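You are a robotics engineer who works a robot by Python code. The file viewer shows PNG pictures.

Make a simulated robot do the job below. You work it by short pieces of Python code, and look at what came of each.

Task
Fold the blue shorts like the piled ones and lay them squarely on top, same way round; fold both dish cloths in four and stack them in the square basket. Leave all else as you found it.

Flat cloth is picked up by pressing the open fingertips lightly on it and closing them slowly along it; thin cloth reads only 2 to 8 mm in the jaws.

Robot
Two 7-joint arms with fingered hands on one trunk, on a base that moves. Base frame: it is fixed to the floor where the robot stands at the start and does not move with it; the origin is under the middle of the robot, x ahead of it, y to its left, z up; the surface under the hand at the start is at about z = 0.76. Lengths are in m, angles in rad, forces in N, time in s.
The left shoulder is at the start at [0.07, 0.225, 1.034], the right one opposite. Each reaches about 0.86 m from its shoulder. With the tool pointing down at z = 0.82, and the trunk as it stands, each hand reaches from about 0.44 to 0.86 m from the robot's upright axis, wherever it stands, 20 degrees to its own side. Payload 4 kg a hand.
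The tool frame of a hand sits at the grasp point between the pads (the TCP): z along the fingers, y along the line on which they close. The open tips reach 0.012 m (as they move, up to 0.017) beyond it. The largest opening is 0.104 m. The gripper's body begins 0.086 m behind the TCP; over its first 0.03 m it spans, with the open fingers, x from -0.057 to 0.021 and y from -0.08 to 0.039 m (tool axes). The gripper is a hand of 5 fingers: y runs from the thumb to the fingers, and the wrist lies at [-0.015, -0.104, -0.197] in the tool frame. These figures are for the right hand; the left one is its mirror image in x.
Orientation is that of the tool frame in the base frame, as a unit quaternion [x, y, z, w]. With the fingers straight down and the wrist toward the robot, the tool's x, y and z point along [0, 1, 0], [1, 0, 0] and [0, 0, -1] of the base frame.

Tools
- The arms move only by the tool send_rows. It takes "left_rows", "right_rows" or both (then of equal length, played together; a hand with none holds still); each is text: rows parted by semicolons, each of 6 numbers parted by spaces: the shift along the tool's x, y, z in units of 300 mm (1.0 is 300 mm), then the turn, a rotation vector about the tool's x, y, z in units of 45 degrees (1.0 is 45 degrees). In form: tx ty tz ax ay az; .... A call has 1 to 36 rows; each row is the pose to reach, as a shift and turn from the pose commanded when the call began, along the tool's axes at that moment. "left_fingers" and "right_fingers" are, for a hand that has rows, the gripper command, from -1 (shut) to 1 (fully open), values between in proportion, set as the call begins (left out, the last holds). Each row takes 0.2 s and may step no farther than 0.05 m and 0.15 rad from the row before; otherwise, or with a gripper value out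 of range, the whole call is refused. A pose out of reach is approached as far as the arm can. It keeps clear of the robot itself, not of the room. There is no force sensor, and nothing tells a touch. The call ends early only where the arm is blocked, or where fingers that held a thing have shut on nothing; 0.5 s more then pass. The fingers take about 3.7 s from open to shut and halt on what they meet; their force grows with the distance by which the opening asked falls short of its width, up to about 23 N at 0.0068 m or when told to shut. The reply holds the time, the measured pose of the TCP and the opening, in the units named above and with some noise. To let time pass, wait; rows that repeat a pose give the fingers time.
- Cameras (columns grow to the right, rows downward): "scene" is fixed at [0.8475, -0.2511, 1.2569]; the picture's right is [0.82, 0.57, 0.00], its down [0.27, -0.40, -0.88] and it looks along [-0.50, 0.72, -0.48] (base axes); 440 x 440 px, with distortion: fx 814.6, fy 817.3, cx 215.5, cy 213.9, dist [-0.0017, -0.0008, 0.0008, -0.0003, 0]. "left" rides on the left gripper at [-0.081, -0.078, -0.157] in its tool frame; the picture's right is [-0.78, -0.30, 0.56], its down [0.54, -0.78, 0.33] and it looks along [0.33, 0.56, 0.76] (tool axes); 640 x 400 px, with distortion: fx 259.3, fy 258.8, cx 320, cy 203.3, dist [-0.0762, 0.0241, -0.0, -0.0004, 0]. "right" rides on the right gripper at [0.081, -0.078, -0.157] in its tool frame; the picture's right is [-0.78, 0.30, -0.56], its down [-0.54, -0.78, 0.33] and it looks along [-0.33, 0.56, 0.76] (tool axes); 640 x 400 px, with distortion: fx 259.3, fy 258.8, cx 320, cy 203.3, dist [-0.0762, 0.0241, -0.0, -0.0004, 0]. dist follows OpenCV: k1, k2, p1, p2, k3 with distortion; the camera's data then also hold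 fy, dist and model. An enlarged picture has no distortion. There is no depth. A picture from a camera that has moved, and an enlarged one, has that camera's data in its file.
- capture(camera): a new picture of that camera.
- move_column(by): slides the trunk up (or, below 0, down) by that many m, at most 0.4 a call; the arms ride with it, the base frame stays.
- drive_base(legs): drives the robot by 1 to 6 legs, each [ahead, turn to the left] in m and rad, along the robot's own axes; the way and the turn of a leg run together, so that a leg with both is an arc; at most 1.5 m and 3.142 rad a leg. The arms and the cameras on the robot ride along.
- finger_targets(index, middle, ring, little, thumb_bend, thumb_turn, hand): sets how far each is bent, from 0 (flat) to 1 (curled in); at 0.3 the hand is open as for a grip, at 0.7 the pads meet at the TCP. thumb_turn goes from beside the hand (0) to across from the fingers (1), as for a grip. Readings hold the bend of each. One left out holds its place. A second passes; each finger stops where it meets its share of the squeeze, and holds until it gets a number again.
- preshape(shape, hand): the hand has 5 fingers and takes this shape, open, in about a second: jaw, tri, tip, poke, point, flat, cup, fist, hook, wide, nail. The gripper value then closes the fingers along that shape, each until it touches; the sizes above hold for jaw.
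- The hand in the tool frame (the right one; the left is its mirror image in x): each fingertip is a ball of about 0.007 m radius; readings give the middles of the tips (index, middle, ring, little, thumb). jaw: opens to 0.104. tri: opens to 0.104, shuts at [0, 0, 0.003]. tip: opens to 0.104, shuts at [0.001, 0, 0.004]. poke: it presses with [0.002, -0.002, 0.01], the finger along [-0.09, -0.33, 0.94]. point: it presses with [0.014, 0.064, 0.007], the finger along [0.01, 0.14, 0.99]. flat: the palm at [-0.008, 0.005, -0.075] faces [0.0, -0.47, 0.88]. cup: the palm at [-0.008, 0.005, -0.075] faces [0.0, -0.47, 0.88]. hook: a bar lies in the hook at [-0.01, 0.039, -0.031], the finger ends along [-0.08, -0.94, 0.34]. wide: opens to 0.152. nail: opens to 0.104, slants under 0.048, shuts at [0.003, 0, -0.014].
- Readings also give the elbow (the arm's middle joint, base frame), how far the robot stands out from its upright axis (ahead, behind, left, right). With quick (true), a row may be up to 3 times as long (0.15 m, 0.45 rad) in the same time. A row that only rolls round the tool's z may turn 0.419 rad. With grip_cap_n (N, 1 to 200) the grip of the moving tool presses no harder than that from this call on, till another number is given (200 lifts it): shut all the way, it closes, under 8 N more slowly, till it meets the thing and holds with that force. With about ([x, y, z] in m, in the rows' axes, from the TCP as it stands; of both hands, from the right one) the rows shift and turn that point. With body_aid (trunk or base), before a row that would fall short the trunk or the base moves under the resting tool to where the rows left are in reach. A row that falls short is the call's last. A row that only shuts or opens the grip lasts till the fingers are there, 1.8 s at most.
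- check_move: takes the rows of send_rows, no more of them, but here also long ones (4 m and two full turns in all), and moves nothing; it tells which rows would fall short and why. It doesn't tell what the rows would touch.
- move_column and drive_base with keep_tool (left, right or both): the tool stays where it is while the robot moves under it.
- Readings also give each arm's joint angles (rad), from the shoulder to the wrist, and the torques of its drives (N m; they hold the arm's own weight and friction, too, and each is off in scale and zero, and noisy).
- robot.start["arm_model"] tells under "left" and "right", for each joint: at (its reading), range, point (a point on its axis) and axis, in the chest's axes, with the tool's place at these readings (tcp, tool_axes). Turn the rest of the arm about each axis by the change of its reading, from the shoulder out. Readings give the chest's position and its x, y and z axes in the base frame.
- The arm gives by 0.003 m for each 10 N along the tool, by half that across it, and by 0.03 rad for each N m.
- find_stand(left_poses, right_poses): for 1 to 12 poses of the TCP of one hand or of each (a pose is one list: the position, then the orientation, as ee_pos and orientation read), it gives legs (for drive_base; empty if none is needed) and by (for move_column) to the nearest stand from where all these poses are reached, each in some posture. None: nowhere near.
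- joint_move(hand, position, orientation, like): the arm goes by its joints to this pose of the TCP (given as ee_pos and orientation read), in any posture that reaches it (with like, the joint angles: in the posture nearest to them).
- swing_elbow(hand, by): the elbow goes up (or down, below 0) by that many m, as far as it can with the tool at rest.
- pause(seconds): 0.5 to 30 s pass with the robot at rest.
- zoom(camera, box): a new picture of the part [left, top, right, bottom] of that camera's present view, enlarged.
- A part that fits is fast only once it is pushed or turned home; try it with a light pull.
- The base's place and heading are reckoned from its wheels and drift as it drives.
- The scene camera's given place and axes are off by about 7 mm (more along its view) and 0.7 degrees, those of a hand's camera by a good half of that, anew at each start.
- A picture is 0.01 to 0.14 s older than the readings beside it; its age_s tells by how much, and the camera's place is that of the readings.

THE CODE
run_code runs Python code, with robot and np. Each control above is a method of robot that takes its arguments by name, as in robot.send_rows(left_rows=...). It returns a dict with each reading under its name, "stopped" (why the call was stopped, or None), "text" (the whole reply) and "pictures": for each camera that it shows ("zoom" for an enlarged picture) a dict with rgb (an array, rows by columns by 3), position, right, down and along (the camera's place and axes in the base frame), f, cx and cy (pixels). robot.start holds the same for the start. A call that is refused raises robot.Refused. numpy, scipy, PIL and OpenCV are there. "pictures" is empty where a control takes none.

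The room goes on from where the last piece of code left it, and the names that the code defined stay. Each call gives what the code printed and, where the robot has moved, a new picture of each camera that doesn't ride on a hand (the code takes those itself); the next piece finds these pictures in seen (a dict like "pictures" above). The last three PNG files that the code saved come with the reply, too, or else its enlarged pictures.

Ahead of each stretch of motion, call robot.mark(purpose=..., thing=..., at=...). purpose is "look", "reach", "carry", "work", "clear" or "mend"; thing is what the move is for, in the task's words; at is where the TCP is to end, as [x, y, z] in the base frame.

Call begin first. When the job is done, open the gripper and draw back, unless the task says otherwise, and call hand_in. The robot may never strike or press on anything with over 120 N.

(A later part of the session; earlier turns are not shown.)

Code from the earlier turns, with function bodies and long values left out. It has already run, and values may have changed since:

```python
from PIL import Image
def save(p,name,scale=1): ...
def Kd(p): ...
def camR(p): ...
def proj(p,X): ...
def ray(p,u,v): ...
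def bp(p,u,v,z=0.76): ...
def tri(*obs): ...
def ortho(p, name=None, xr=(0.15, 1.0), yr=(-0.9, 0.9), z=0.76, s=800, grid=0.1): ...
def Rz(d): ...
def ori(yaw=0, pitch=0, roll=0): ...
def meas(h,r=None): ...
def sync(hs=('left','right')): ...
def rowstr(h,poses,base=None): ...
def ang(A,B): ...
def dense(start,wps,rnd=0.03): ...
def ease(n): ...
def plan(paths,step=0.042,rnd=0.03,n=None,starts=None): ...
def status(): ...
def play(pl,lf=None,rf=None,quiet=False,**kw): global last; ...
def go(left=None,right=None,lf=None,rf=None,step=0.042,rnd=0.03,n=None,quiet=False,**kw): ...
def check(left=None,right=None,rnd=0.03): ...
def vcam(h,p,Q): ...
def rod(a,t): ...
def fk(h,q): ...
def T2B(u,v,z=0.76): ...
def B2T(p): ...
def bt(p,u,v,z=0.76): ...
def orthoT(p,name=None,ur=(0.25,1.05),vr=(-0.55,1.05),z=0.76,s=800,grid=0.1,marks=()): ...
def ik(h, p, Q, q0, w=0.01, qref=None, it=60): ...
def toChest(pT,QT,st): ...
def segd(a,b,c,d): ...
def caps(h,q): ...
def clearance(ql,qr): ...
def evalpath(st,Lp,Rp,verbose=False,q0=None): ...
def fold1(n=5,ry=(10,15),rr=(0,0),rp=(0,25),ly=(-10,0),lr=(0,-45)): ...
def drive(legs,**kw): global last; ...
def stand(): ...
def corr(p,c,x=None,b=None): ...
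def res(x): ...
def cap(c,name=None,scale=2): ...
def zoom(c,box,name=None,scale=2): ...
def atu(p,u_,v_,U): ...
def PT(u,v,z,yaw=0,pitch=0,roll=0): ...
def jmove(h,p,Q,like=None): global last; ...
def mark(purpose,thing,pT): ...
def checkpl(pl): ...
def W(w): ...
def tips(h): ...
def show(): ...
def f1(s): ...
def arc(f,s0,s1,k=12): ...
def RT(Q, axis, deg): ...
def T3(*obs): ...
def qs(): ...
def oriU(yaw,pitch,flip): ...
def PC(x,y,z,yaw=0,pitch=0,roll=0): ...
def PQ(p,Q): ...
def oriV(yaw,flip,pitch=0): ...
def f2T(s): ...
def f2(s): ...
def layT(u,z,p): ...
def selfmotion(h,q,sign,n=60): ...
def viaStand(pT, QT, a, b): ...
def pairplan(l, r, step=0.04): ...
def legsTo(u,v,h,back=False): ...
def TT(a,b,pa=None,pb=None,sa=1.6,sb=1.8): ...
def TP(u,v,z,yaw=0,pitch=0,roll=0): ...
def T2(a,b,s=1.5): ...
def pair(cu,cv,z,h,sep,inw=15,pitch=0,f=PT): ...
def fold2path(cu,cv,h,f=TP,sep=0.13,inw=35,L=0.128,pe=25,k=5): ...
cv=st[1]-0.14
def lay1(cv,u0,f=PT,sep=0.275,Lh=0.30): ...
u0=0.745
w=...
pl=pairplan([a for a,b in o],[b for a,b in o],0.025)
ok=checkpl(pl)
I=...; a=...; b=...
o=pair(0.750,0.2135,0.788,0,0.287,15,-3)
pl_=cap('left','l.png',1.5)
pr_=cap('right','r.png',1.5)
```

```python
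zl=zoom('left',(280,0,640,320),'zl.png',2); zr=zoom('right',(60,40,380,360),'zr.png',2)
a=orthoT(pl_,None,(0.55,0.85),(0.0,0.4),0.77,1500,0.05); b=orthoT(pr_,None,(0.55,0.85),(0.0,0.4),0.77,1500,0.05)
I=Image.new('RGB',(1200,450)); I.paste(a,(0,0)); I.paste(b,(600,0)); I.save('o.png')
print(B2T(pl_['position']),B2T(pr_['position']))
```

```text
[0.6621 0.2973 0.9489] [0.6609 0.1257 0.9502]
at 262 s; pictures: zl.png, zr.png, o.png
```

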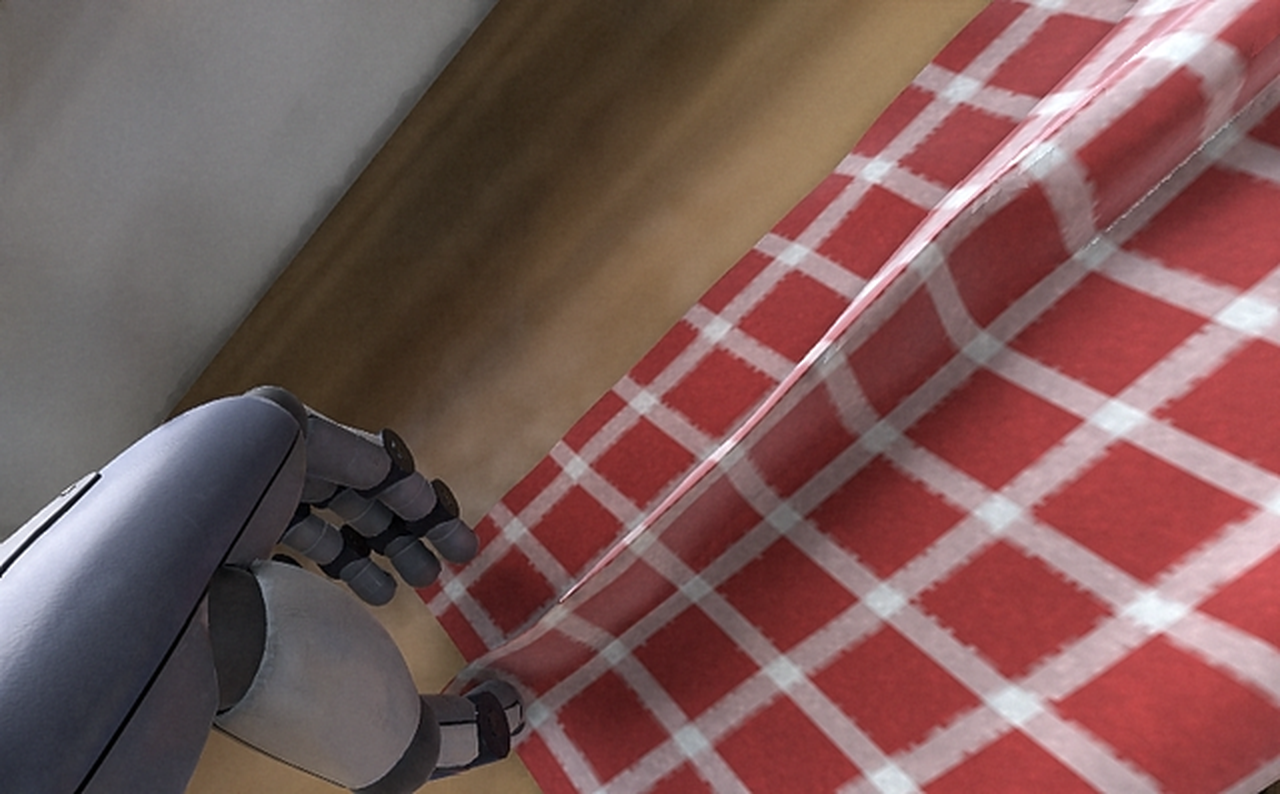

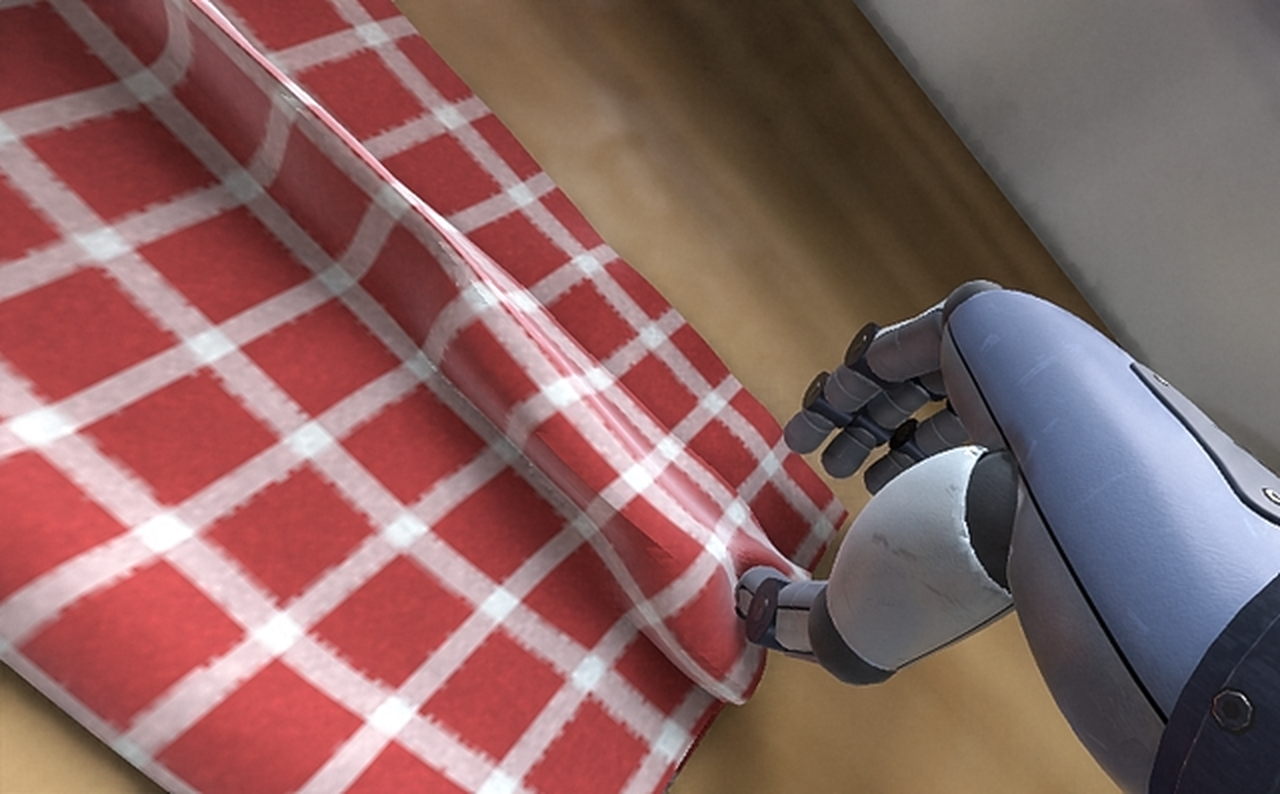

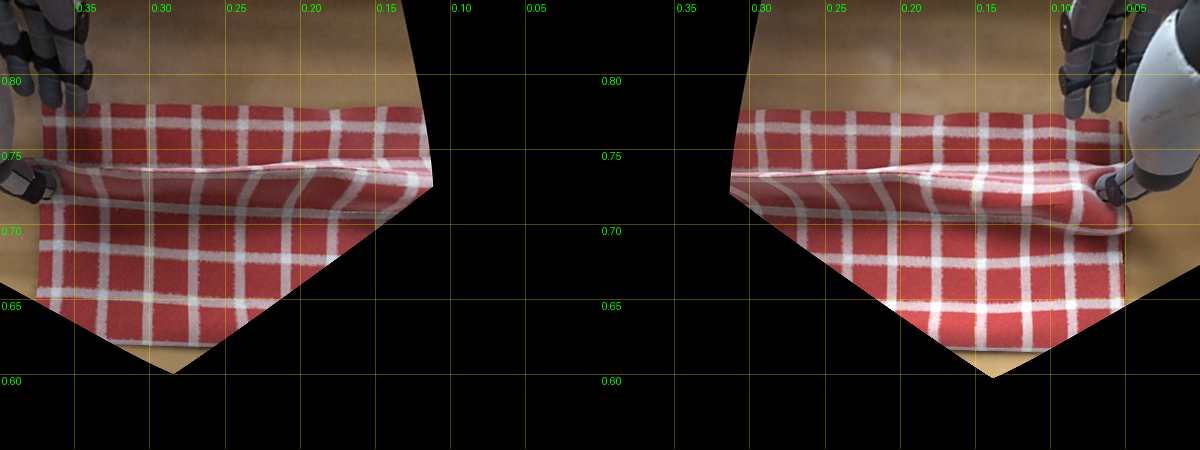

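```python
for nm,a,b in [('8c4',(1095,250),(425,365)),('8c6',(878,435),(240,185)),('9c3',(1180,50),(560,395)),('9c4',(1040,155),(478,295)),('9c5',(925,255),(390,205)),('9c6',(830,355),(290,100)),('10c3',(1060,100),(595,378)),('10c4',(955,200),(520,298))]:
    print(nm,T3((zl,a[0]/2,a[1]/2),(zr,b[0]/2,b[1]/2)))
zs=zoom('scene',(330,210,440,400),'zs.png',2)
z2=zoom('left',(290,210,410,310),'zl2.png',1.6)
show()
```

```text
8c4 (array([0.7067, 0.1758, 0.7681]), np.float64(0.0006))
8c6 (array([0.7089, 0.2383, 0.7662]), np.float64(0.0013))
9c3 (array([0.7195, 0.145 , 0.7901]), np.float64(0.0012))
9c4 (array([0.723 , 0.1765, 0.7923]), np.float64(0.0017))
9c5 (array([0.7246, 0.206 , 0.7914]), np.float64(0.0023))
9c6 (array([0.7241, 0.2367, 0.792 ]), np.float64(0.0011))
10c3 (array([0.7386, 0.1448, 0.7706]), np.float64(0.0018))
10c4 (array([0.7399, 0.1768, 0.7695]), np.float64(0.0015))
left T [0.7496 0.3569 0.788 ] w 0.0396 bend [0.55, 0.55, 0.54, 0.55, 0.55, 1.0] tq [19.39, 0.32, 5.63, -1.25, -0.48, 0.41, 0.13]
   tips [[-0.006, 0.0268, 0.0042], [0.0114, 0.0268, 0.0046], [0.0285, 0.0279, 0.0001], [0.0435, 0.0291, -0.0116], [0.0004, -0.028, 0.0025]]
   tipz [0.7755 0.7748 0.779  0.7904 0.78  ]
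right T [0.7496 0.0702 0.7881] w 0.0406 bend [0.55, 0.55, 0.54, 0.55, 0.53, 1.0] tq [25.33, 0.32, 7.8, 0.31, -0.09, 0.95, 0.0]
   tips [[0.0061, 0.0274, 0.0041], [-0.0112, 0.0275, 0.0037], [-0.0285, 0.0283, 0.0012], [-0.0432, 0.0303, -0.013], [0.0001, -0.0282, 0.0015]]
   tipz [0.7756 0.7756 0.7778 0.7916 0.7812]
at 262 s; pictures: zs.png, zl2.png
```

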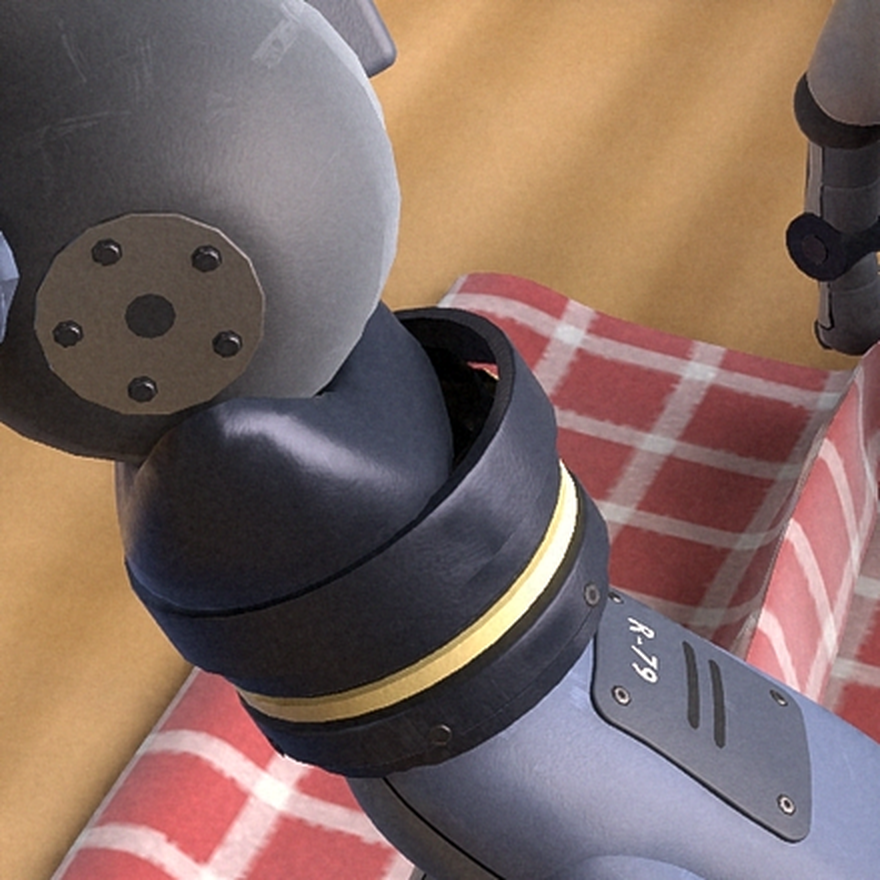

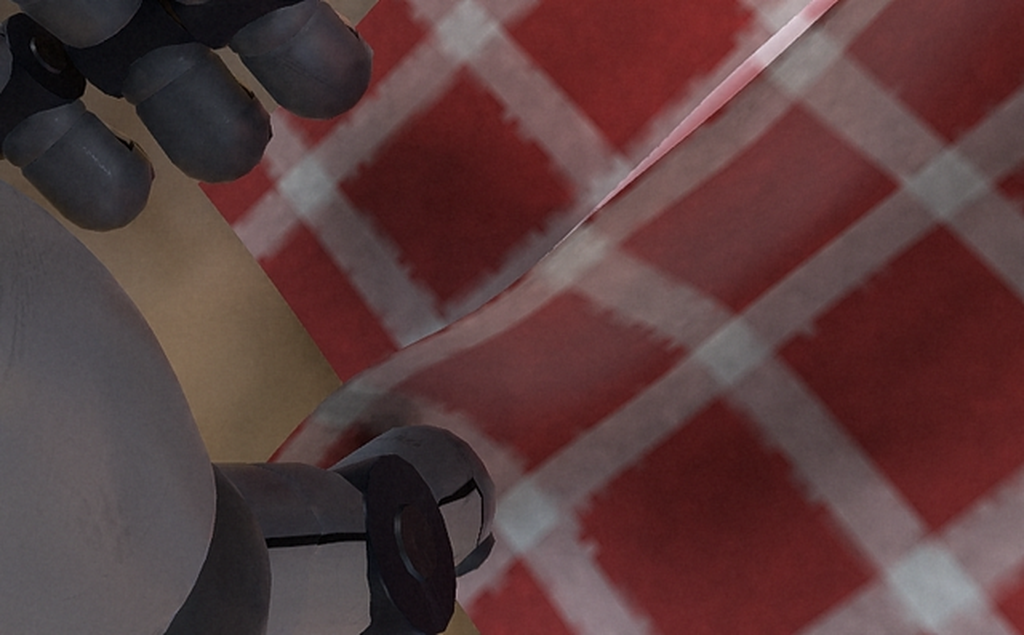

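```python
mark('work','red dish cloth',(0.70,0.2135,0.7755))
w=[(0.748,0.287,0.812,15,0),(0.716,0.215,0.812,18,2),(0.708,0.215,0.797,18,3),(0.700,0.215,0.7755,18,3)]
o=[pair(u,0.2135,z,0,s,i,p) for u,s,z,i,p in w]
go(left=[a for a,b in o],right=[b for a,b in o],lf=W(0.025),rf=W(0.025),step=0.022,rnd=0.012,quiet=True); show()
p1=cap('left',None); p2=cap('right',None)
def two(p1,p2,name,ur=(0.55,0.85),vr=(0.0,0.4),z=0.77,s=1500):
    a=orthoT(p1,None,ur,vr,z,s,0.05); b=orthoT(p2,None,ur,vr,z,s,0.05)
    I=Image.new('RGB',(a.size[0]*2,a.size[1])); I.paste(a,(0,0)); I.paste(b,(a.size[0],0)); I.save(name)
two(p1,p2,'o.png'); save(p1,'l.png',1.5); save(p2,'r.png',1.5)
```

```text
left T [0.6996 0.321  0.7752] w 0.0233 bend [0.6, 0.6, 0.6, 0.6, 0.61, 1.0] tq [17.88, 1.64, 6.36, -0.78, -0.45, 0.17, 0.0]
   tips [[-0.006, 0.019, 0.0035], [0.0097, 0.02, 0.0036], [0.028, 0.0201, -0.0002], [0.043, 0.0231, -0.0114], [0.0001, -0.0195, 0.0027]]
   tipz [0.7656 0.7658 0.7699 0.7815 0.7645]
right T [0.6992 0.1058 0.775 ] w 0.0265 bend [0.6, 0.6, 0.6, 0.6, 0.6, 1.0] tq [22.52, 0.79, 8.08, 1.16, -0.25, 0.89, 0.01]
   tips [[0.0061, 0.0192, 0.0037], [-0.011, 0.0197, 0.0037], [-0.0278, 0.0199, 0.0012], [-0.0427, 0.0221, -0.0127], [0.0005, -0.0199, 0.0036]]
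   tipz [0.7651 0.7653 0.768  0.7821 0.7635]
at 264 s; pictures: scene, o.png, l.png, r.png
```

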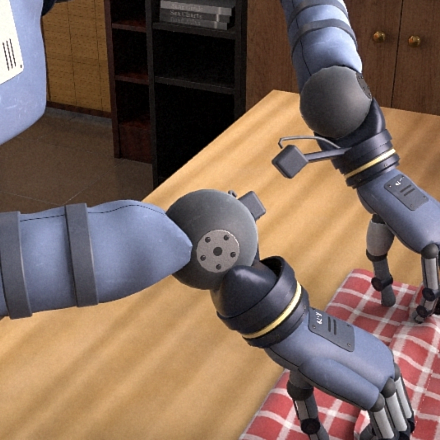

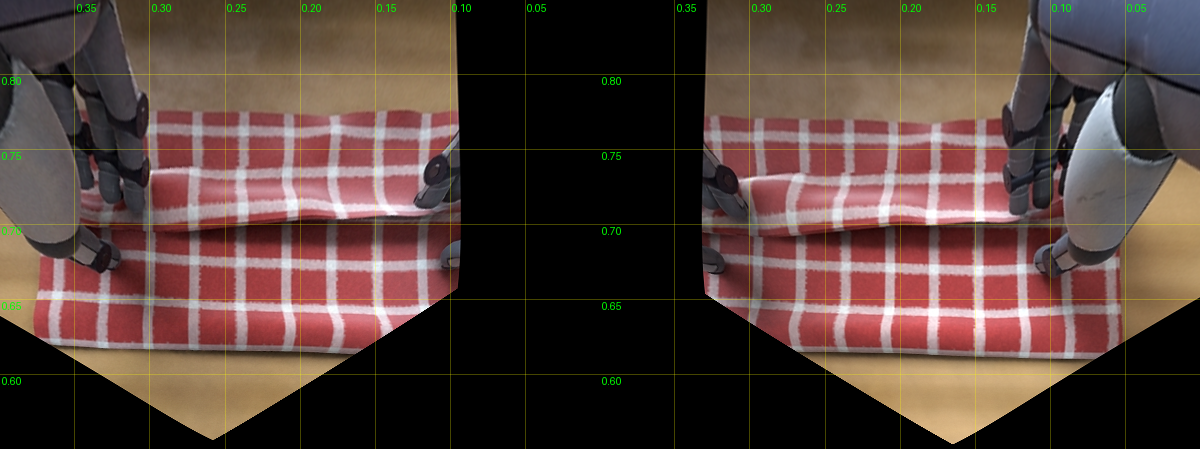

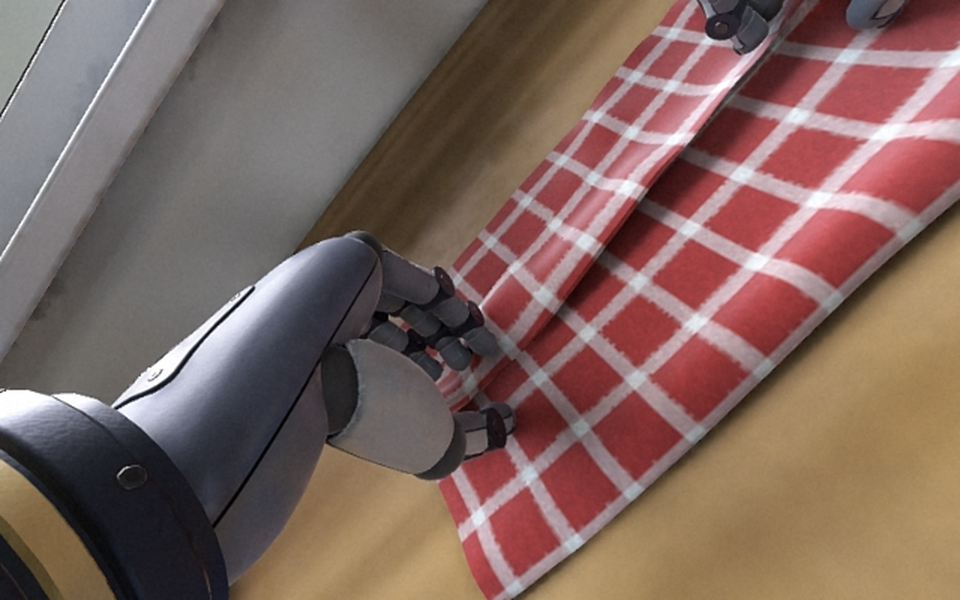

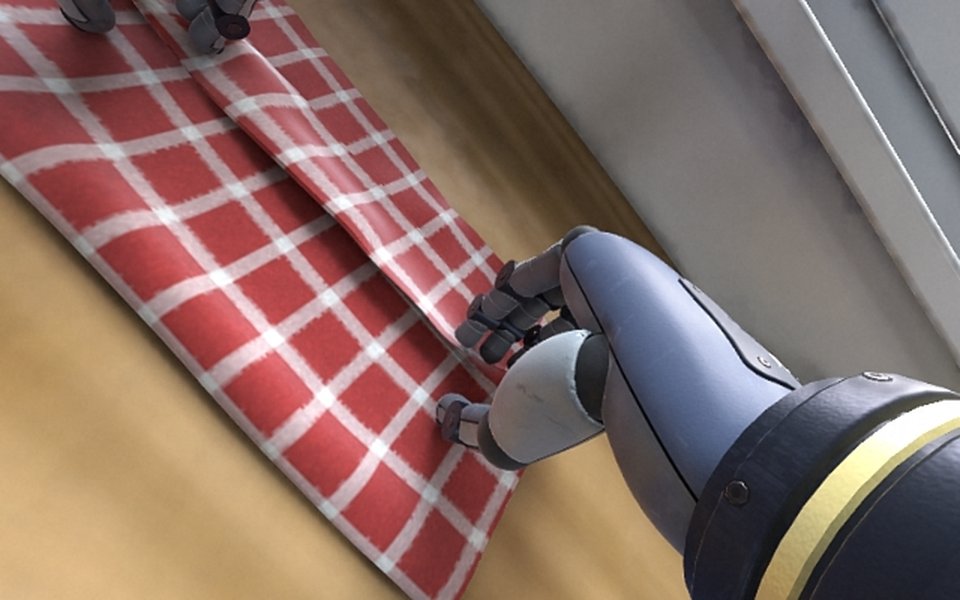

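```python
mark('work','red dish cloth',(0.721,0.2135,0.7755))
o=[pair(0.700+0.0215*k,0.2135,0.7755,0,0.215+0.004*k,18-6*k,3) for k in np.linspace(0,1,8)[1:]]
play({'left':[a for a,b in o],'right':[b for a,b in o]},lf=W(0.066),rf=W(0.066),quiet=True); show()
p1=cap('left','l.png',1.5); p2=cap('right','r.png',1.5); two(p1,p2,'o.png')
```

```text
left T [0.7212 0.3229 0.7756] w 0.0677 bend [0.45, 0.45, 0.45, 0.44, 0.44, 0.99] tq [18.13, 0.7, 6.27, -1.59, -0.64, 0.24, 0.1]
   tips [[-0.0056, 0.0396, 0.0041], [0.0107, 0.0401, 0.004], [0.0286, 0.0413, 0.0], [0.0416, 0.0426, -0.012], [-0.0001, -0.0407, 0.0022]]
   tipz [0.7664 0.7667 0.771  0.7831 0.7644]
right T [0.7213 0.1039 0.775 ] w 0.0643 bend [0.45, 0.45, 0.45, 0.44, 0.47, 1.0] tq [23.83, 0.95, 8.77, 0.5, -0.31, 0.97, 0.02]
   tips [[0.0056, 0.0399, 0.0029], [-0.0104, 0.0391, 0.0042], [-0.028, 0.041, 0.0004], [-0.043, 0.0422, -0.0119], [0.0, -0.0412, 0.0026]]
   tipz [0.7669 0.7658 0.7698 0.7824 0.7635]
at 266 s; pictures: scene, l.png, r.png, o.png
```

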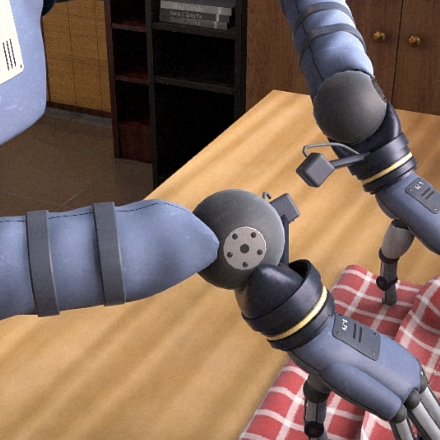

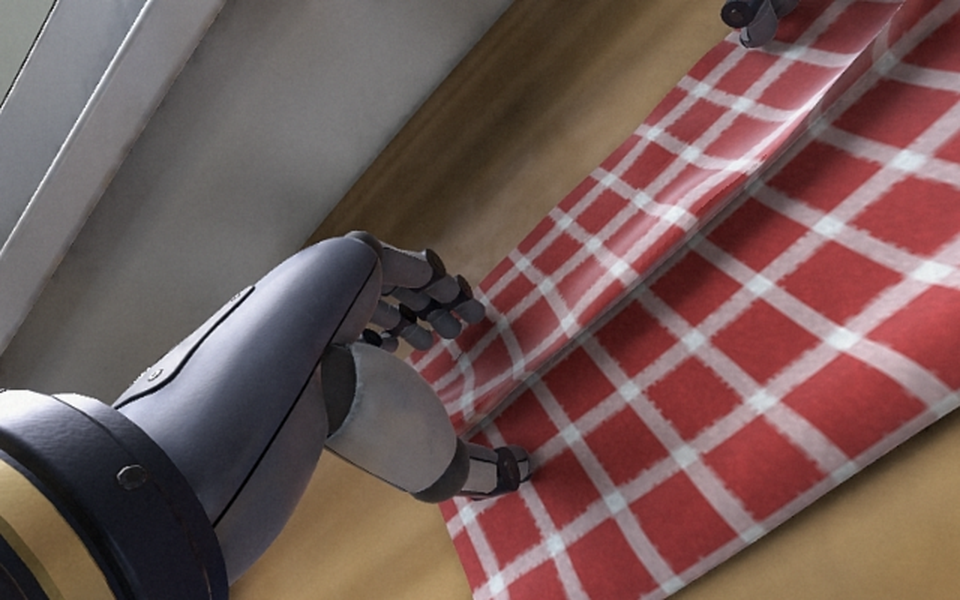

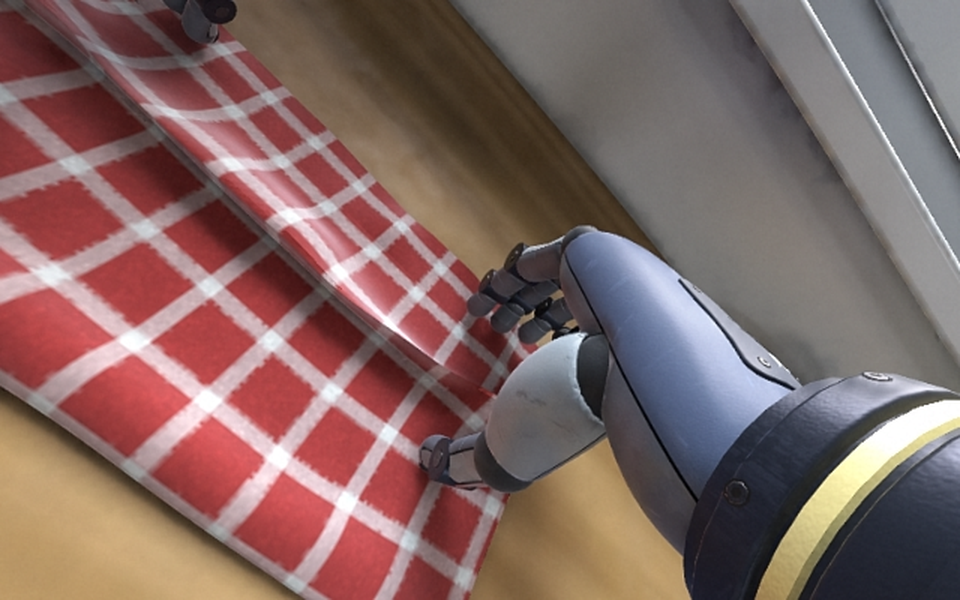

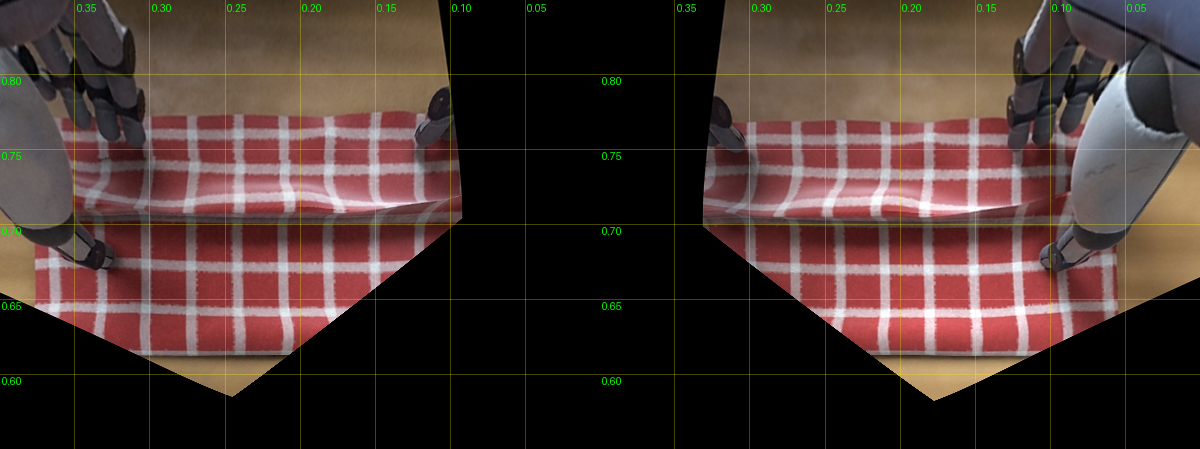

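```python
mark('mend','red dish cloth',(0.707,0.2135,0.772))
w=[(0.719,0.79,2),(0.694,0.794,1),(0.692,0.772,1)]
o=[pair(u,0.2135,z,0,0.219,12,p) for u,z,p in w]
go(left=[a for a,b in o],right=[b for a,b in o],step=0.018,rnd=0.01,quiet=True); show()
p1=cap('left',None); p2=cap('right',None); two(p1,p2,'o0.png')
o=[pair(0.692+0.015*k,0.2135,0.772,0,0.219+0.003*k,12-2*k,1) for k in np.linspace(0,1,7)[1:]]
play({'left':[a for a,b in o],'right':[b for a,b in o]},lf=W(0.095),rf=W(0.095),quiet=True); show()
p1=cap('left',None); p2=cap('right','r.png',1.5); two(p1,p2,'o.png')
```

```text
left T [0.6919 0.3228 0.7735] w 0.0672 bend [0.45, 0.45, 0.45, 0.44, 0.44, 0.99] tq [16.6, 0.54, 5.32, -1.53, -0.4, -0.12, -0.03]
   tips [[-0.0056, 0.0396, 0.0041], [0.0107, 0.0401, 0.004], [0.0286, 0.0413, 0.0], [0.0416, 0.0426, -0.012], [-0.0001, -0.0407, 0.0022]]
   tipz [0.763  0.7632 0.7673 0.7795 0.7637]
right T [0.6911 0.1035 0.7731] w 0.0643 bend [0.45, 0.44, 0.45, 0.44, 0.47, 1.0] tq [20.74, 0.51, 7.51, 0.28, -0.23, 0.48, 0.02]
   tips [[0.0056, 0.0399, 0.0029], [-0.0104, 0.0391, 0.0042], [-0.028, 0.041, 0.0004], [-0.043, 0.0422, -0.0119], [0.0, -0.0412, 0.0026]]
   tipz [0.7638 0.7626 0.7665 0.7789 0.7628]
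left T [0.7063 0.3241 0.7732] w 0.094 bend [0.34, 0.34, 0.34, 0.34, 0.35, 0.98] tq [17.15, 1.28, 5.43, -1.66, -0.67, 0.12, 0.04]
   tips [[-0.0063, 0.0509, 0.0048], [0.0109, 0.0536, 0.0045], [0.0278, 0.0543, 0.0003], [0.0431, 0.0543, -0.0169], [0.0, -0.0552, 0.0023]]
   tipz [0.7623 0.7627 0.7669 0.7842 0.7629]
right T [0.7067 0.1028 0.7738] w 0.0942 bend [0.36, 0.35, 0.38, 0.38, 0.33, 0.98] tq [21.88, 0.28, 7.01, -0.17, -0.4, 0.59, 0.04]
   tips [[0.0058, 0.0501, 0.0053], [-0.0104, 0.0525, 0.0043], [-0.0281, 0.0494, -0.0001], [-0.0431, 0.0494, -0.0154], [0.0004, -0.0498, 0.0036]]
   tipz [0.7623 0.7634 0.7679 0.7832 0.7624]
at 269 s; pictures: scene, o0.png, r.png, o.png
```

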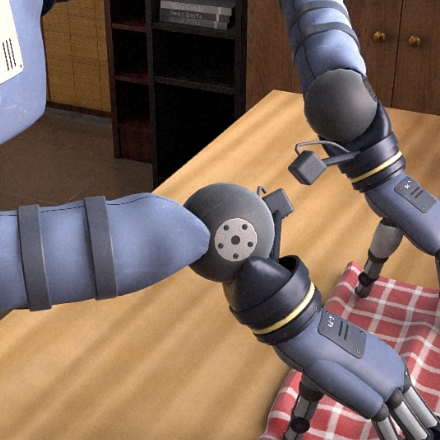

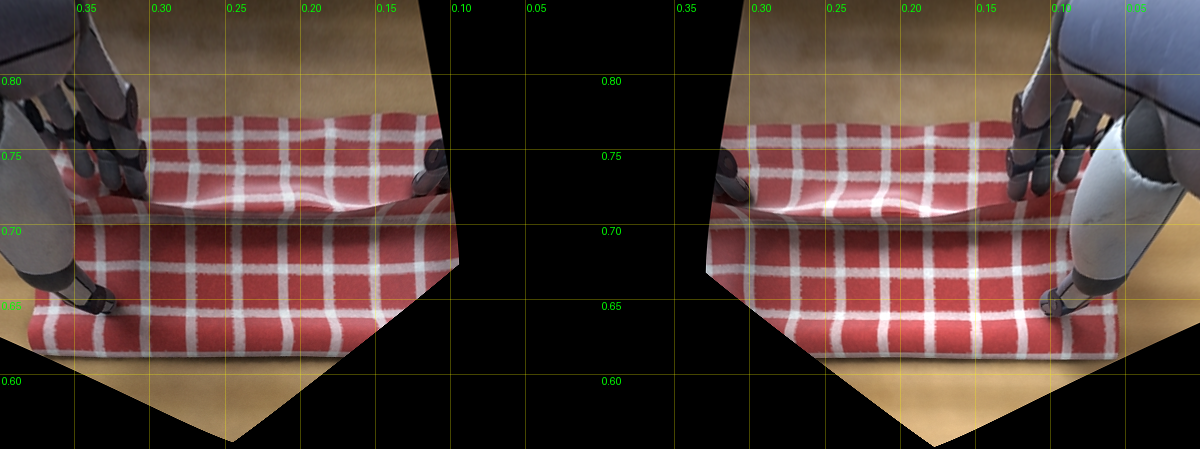

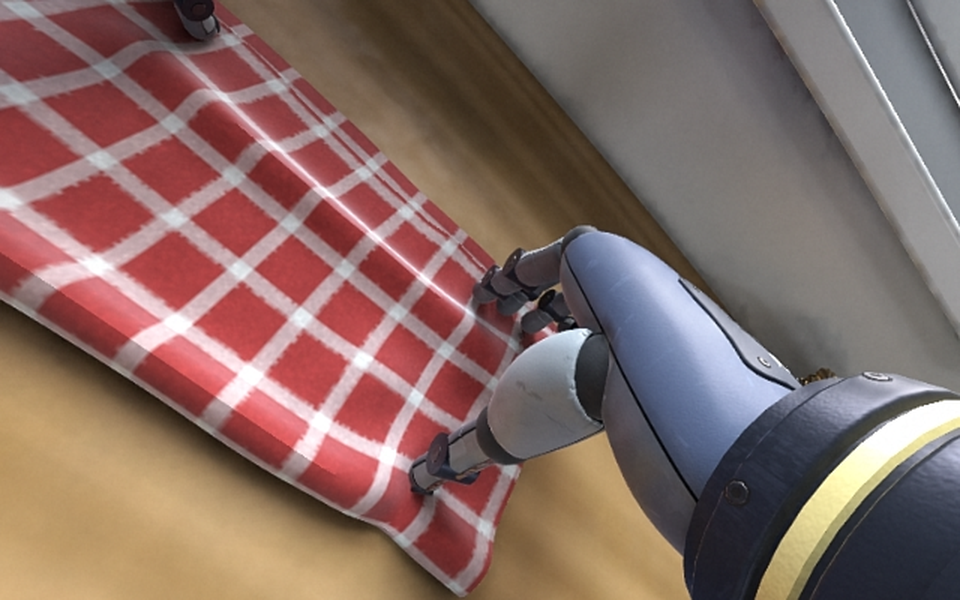

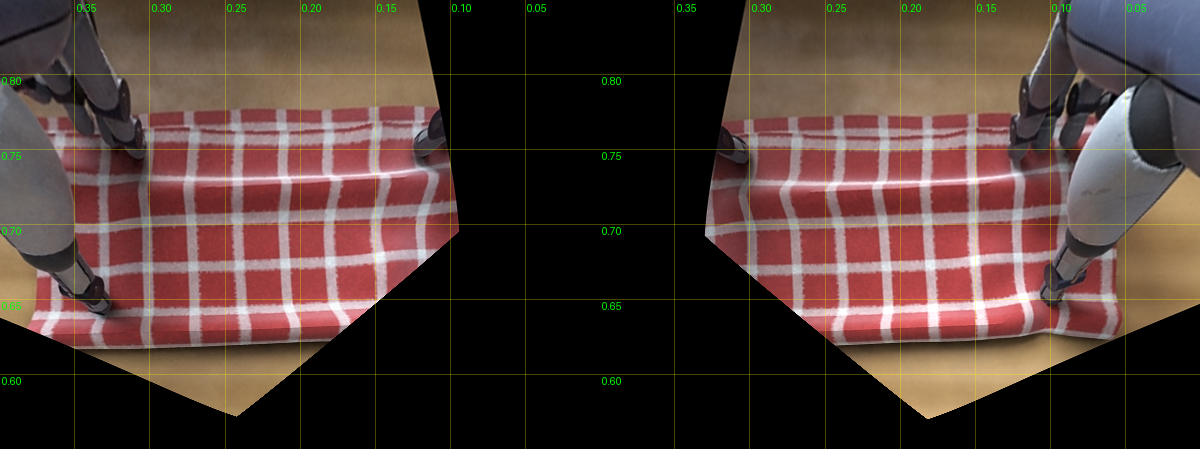

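```python
mark('reach','red dish cloth',(0.69,0.29,0.88))
o=pair(0.707,0.2135,0.815,0,0.225,10,1)
Lp=[o[0],PT(0.68,0.47,0.93,-25),PT(0.62,0.60,0.98,-35)]; Rp=[o[1],PT(0.70,0.17,0.88,45),PT(0.69,0.29,0.88,88)]
print(evalpath(stand(),[TP(0.68,0.47,0.93,-25),TP(0.62,0.60,0.98,-35),TP(0.62,0.60,0.98,-35)],[TP(0.70,0.17,0.88,45),TP(0.69,0.29,0.88,88),TP(0.69,0.36,0.773,90)],True,qs()))
ok=check(left=Lp,right=Rp)
if 'every row is in reach' in ok['text']:
    go(left=Lp,right=Rp,lf=W(0.04),rf=W(0.05))
    p1=cap('left','l.png',1.5); p2=cap('right','r.png',1.5); two(p1,p2,'o.png',(0.55,0.85),(0.0,0.42),0.767)
```

```text
[ 1.77  0.68 -1.58  1.54  1.43 -1.11  0.5 ] [ 1.45  0.66 -1.23  1.33  1.52 -1.17 -0.17] 0.000 0.000 clr 0.203 0.337
[ 1.76  1.03 -1.39  1.65  1.67 -1.26  0.05] [ 1.49  0.27 -1.19  0.88  1.81 -1.42 -0.96] 0.000 0.000 clr 0.256 0.299
[ 1.73  1.03 -1.34  1.65  1.65 -1.28  0.05] [ 1.33  0.08 -1.18  0.71  1.69 -1.29 -1.07] 0.000 0.000 clr 0.222 0.264
[0.    0.203 0.264 0.712]
every row is in reach
left fingertips at the last pose, as now bent (base frame): [[0.565, 0.659, 0.976], [0.574, 0.674, 0.976], [0.581, 0.689, 0.98], [0.587, 0.703, 0.997], [0.469, 0.713, 0.977]]
right fingertips at the last pose, as now bent (base frame): [[0.624, 0.444, 0.876], [0.641, 0.447, 0.876], [0.658, 0.444, 0.88], [0.673, 0.446, 0.895], [0.643, 0.342, 0.877]]
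STOPPED stopped in row 5 (right hand): the held thing left the tool; the commanded pose is now the measured one
left [0.6291 0.4827 0.8578] err mm [ 109.4 -206.  -122.2] ang 0.340 w 0.0423 q [1.796, 0.401, -1.841, 1.464, 1.264, -0.976, 0.96] elb [0.312, 0.731, 1.097]
right [0.6725 0.2456 0.8502] err mm [  35.7 -147.7  -29.8] ang 1.036 w 0.0554 q [1.41, 0.75, -1.278, 1.449, 1.316, -1.093, 0.178] elb [0.373, -0.04, 0.998]
t 270.9 base [-0.0125, 0.3477, 0.144] chest [-0.0099, 0.345, 1.0323] stopped stopped in row 5 (right hand): the held thing left the tool; the commanded pose is now the measured one
at 271 s; pictures: scene, l.png, r.png, o.png
```

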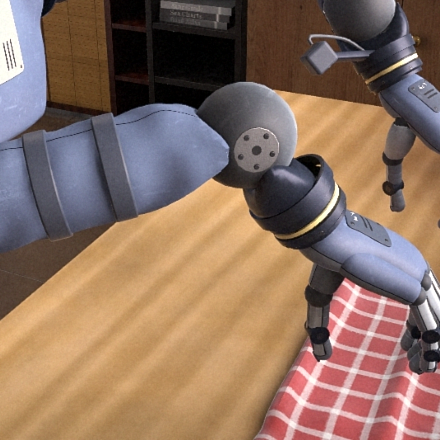

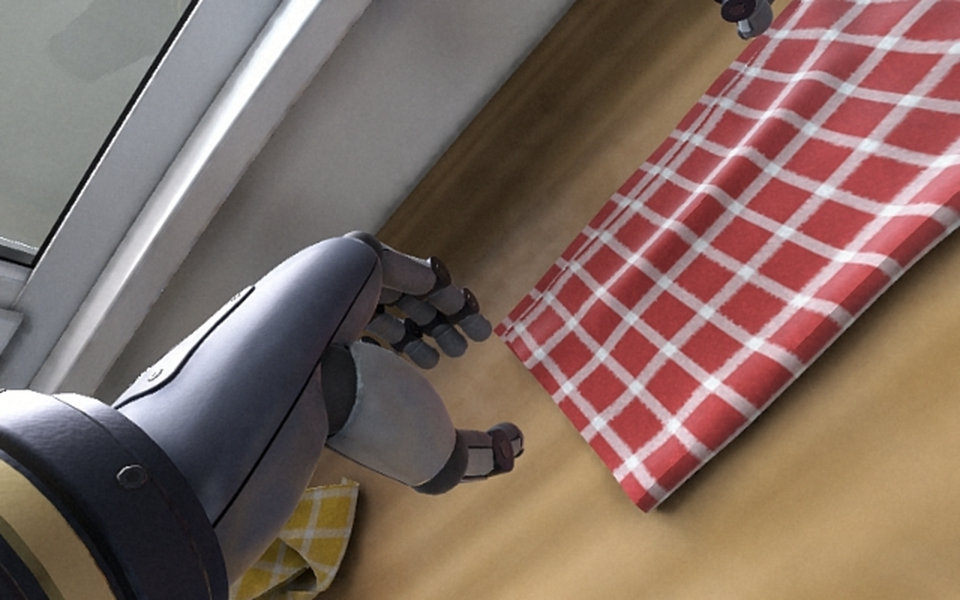

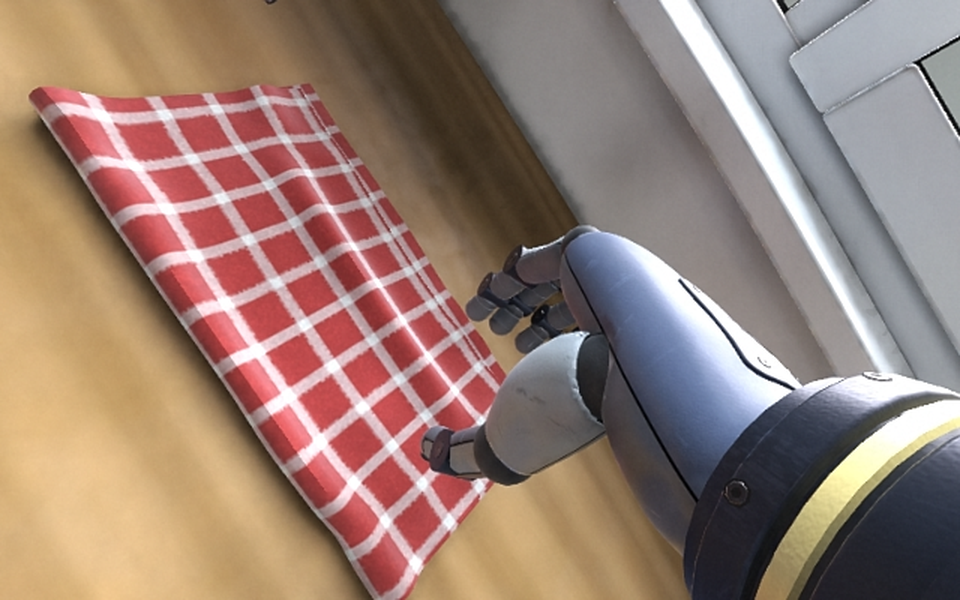

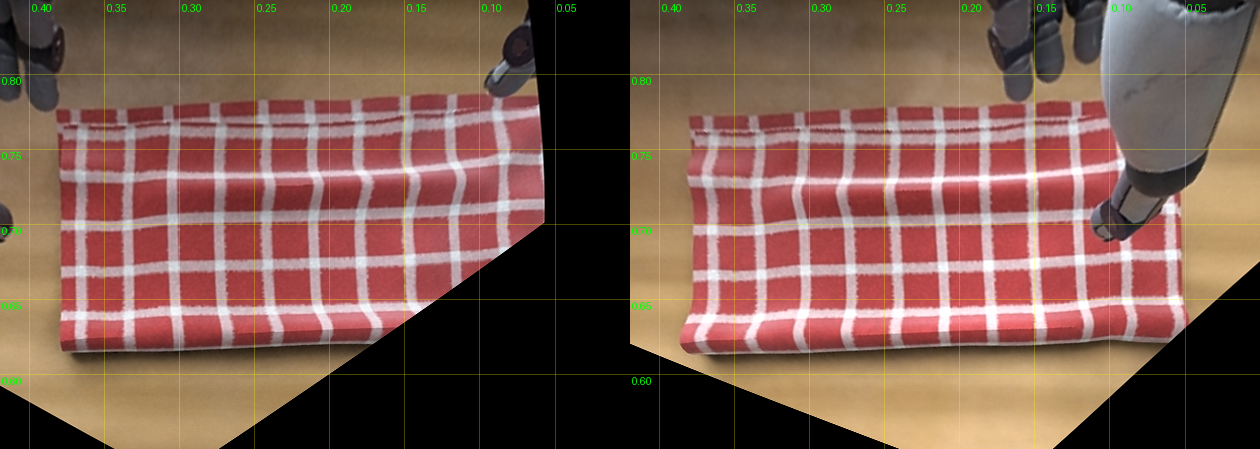

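```python
mark('reach','red dish cloth',(0.692,0.355,0.82))
Lp=[PT(0.68,0.49,0.94,-25),PT(0.62,0.62,0.98,-35)]; Rp=[PT(0.695,0.27,0.86,70),PT(0.692,0.355,0.82,90)]
ok=check(left=Lp,right=Rp)
if 'every row is in reach' in ok['text']:
    go(left=Lp,right=Rp,lf=W(0.04),rf=W(0.05))
    p1=cap('left','l.png',1.5); p2=cap('right','r.png',1.5); two(p1,p2,'o.png',(0.55,0.85),(0.0,0.42),0.767); show()
```

```text
every row is in reach
left fingertips at the last pose, as now bent (base frame): [[0.539, 0.69, 0.976], [0.546, 0.706, 0.976], [0.555, 0.72, 0.98], [0.563, 0.733, 0.992], [0.49, 0.721, 0.977]]
right fingertips at the last pose, as now bent (base frame): [[0.618, 0.49, 0.816], [0.634, 0.496, 0.816], [0.652, 0.495, 0.82], [0.666, 0.499, 0.832], [0.634, 0.424, 0.817]]
left [0.5173 0.7079 0.98  ] err mm [ 0.7 -0.6  0. ] ang 0.003 w 0.0401 q [1.95, 1.063, -1.642, 1.634, 1.778, -1.173, -0.014] elb [0.15, 0.877, 1.098]
right [0.6289 0.4576 0.8202] err mm [ 0.2 -0.2  0.2] ang 0.003 w 0.05 q [1.412, 0.105, -1.197, 0.744, 1.747, -1.339, -1.028] elb [0.419, 0.164, 0.988]
t 273.6 base [-0.0125, 0.3477, 0.144] chest [-0.0092, 0.3446, 1.0333] stopped None
left T [0.6206 0.6193 0.98  ] w 0.0401 bend [0.54, 0.54, 0.54, 0.54, 0.55, 1.0] tq [12.45, -3.65, 6.99, -1.37, -0.02, 0.57, 0.04]
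   tips [[-0.0066, 0.0264, 0.0042], [0.0109, 0.0273, 0.0043], [0.0289, 0.0274, 0.0002], [0.0423, 0.0301, -0.012], [-0.0005, -0.0276, 0.003]]
   tipz [0.9688 0.9687 0.9729 0.9851 0.97  ]
right T [0.6921 0.3548 0.8202] w 0.05 bend [0.51, 0.51, 0.51, 0.51, 0.51, 1.0] tq [29.03, -1.11, 5.84, 2.13, 0.46, 0.6, 0.06]
   tips [[0.0059, 0.0325, 0.0042], [-0.0111, 0.0318, 0.0036], [-0.0278, 0.033, 0.0001], [-0.0429, 0.0348, -0.0123], [0.0003, -0.0334, 0.0034]]
   tipz [0.809  0.8096 0.813  0.8254 0.8098]
at 274 s; pictures: scene, l.png, r.png, o.png
```

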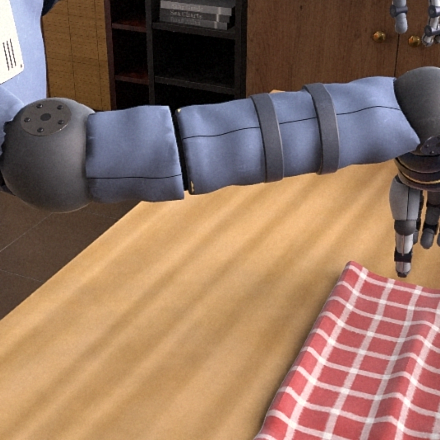

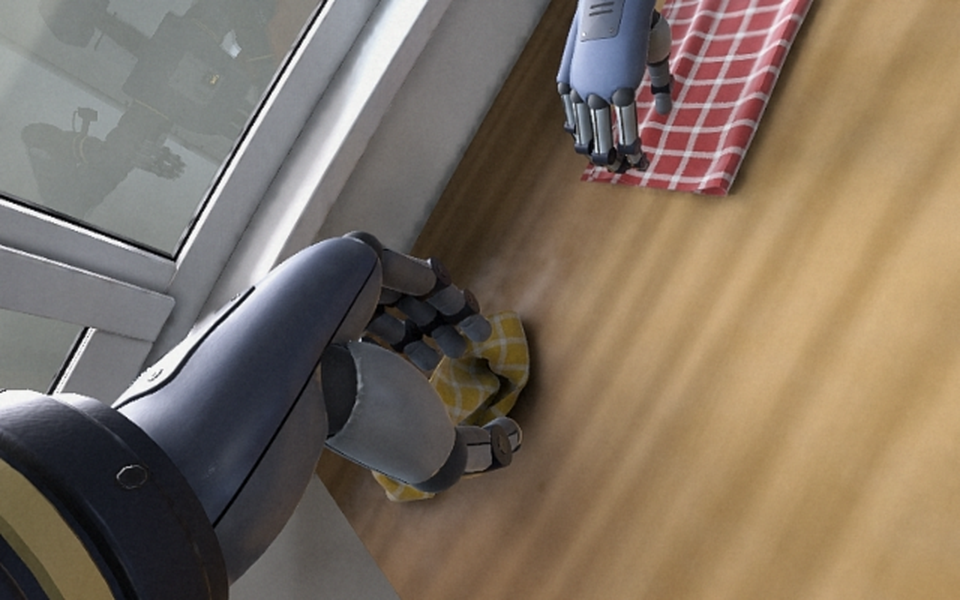

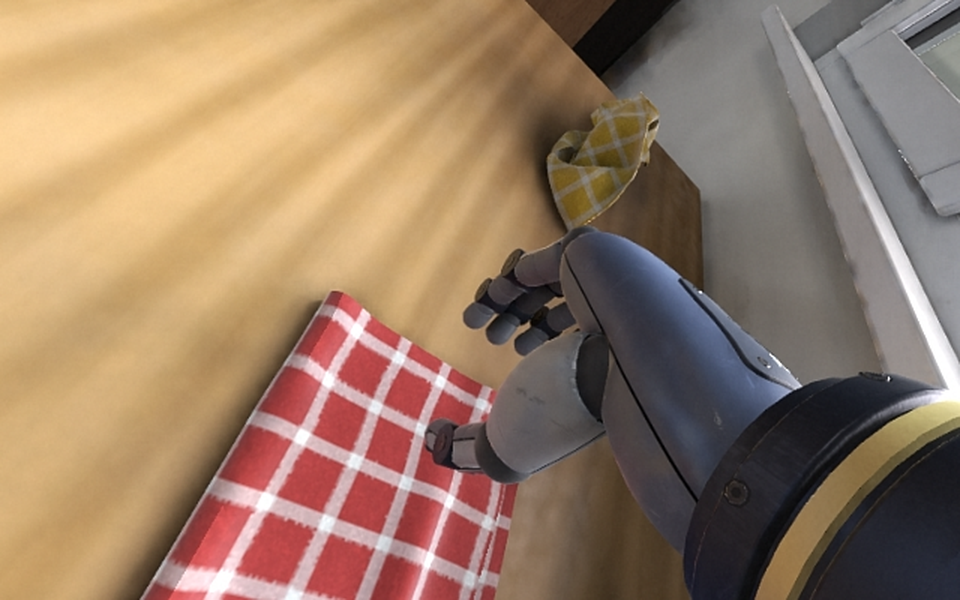

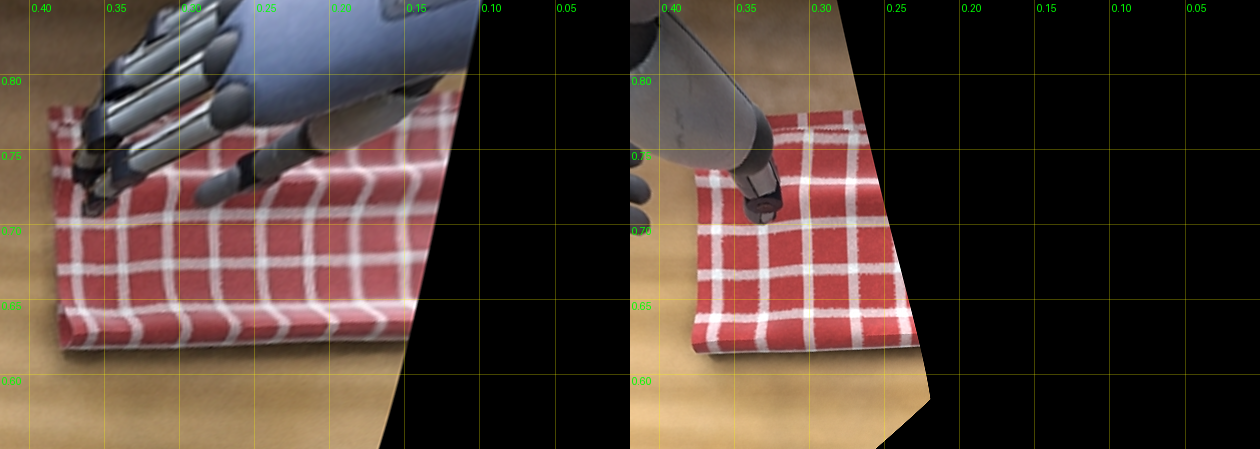

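```python
zl=zoom('left',(375,75,505,155),'zl.png',1.8); zr=zoom('right',(200,180,350,290),'zr.png',1.6)
```

```text
at 274 s; pictures: zl.png, zr.png
```

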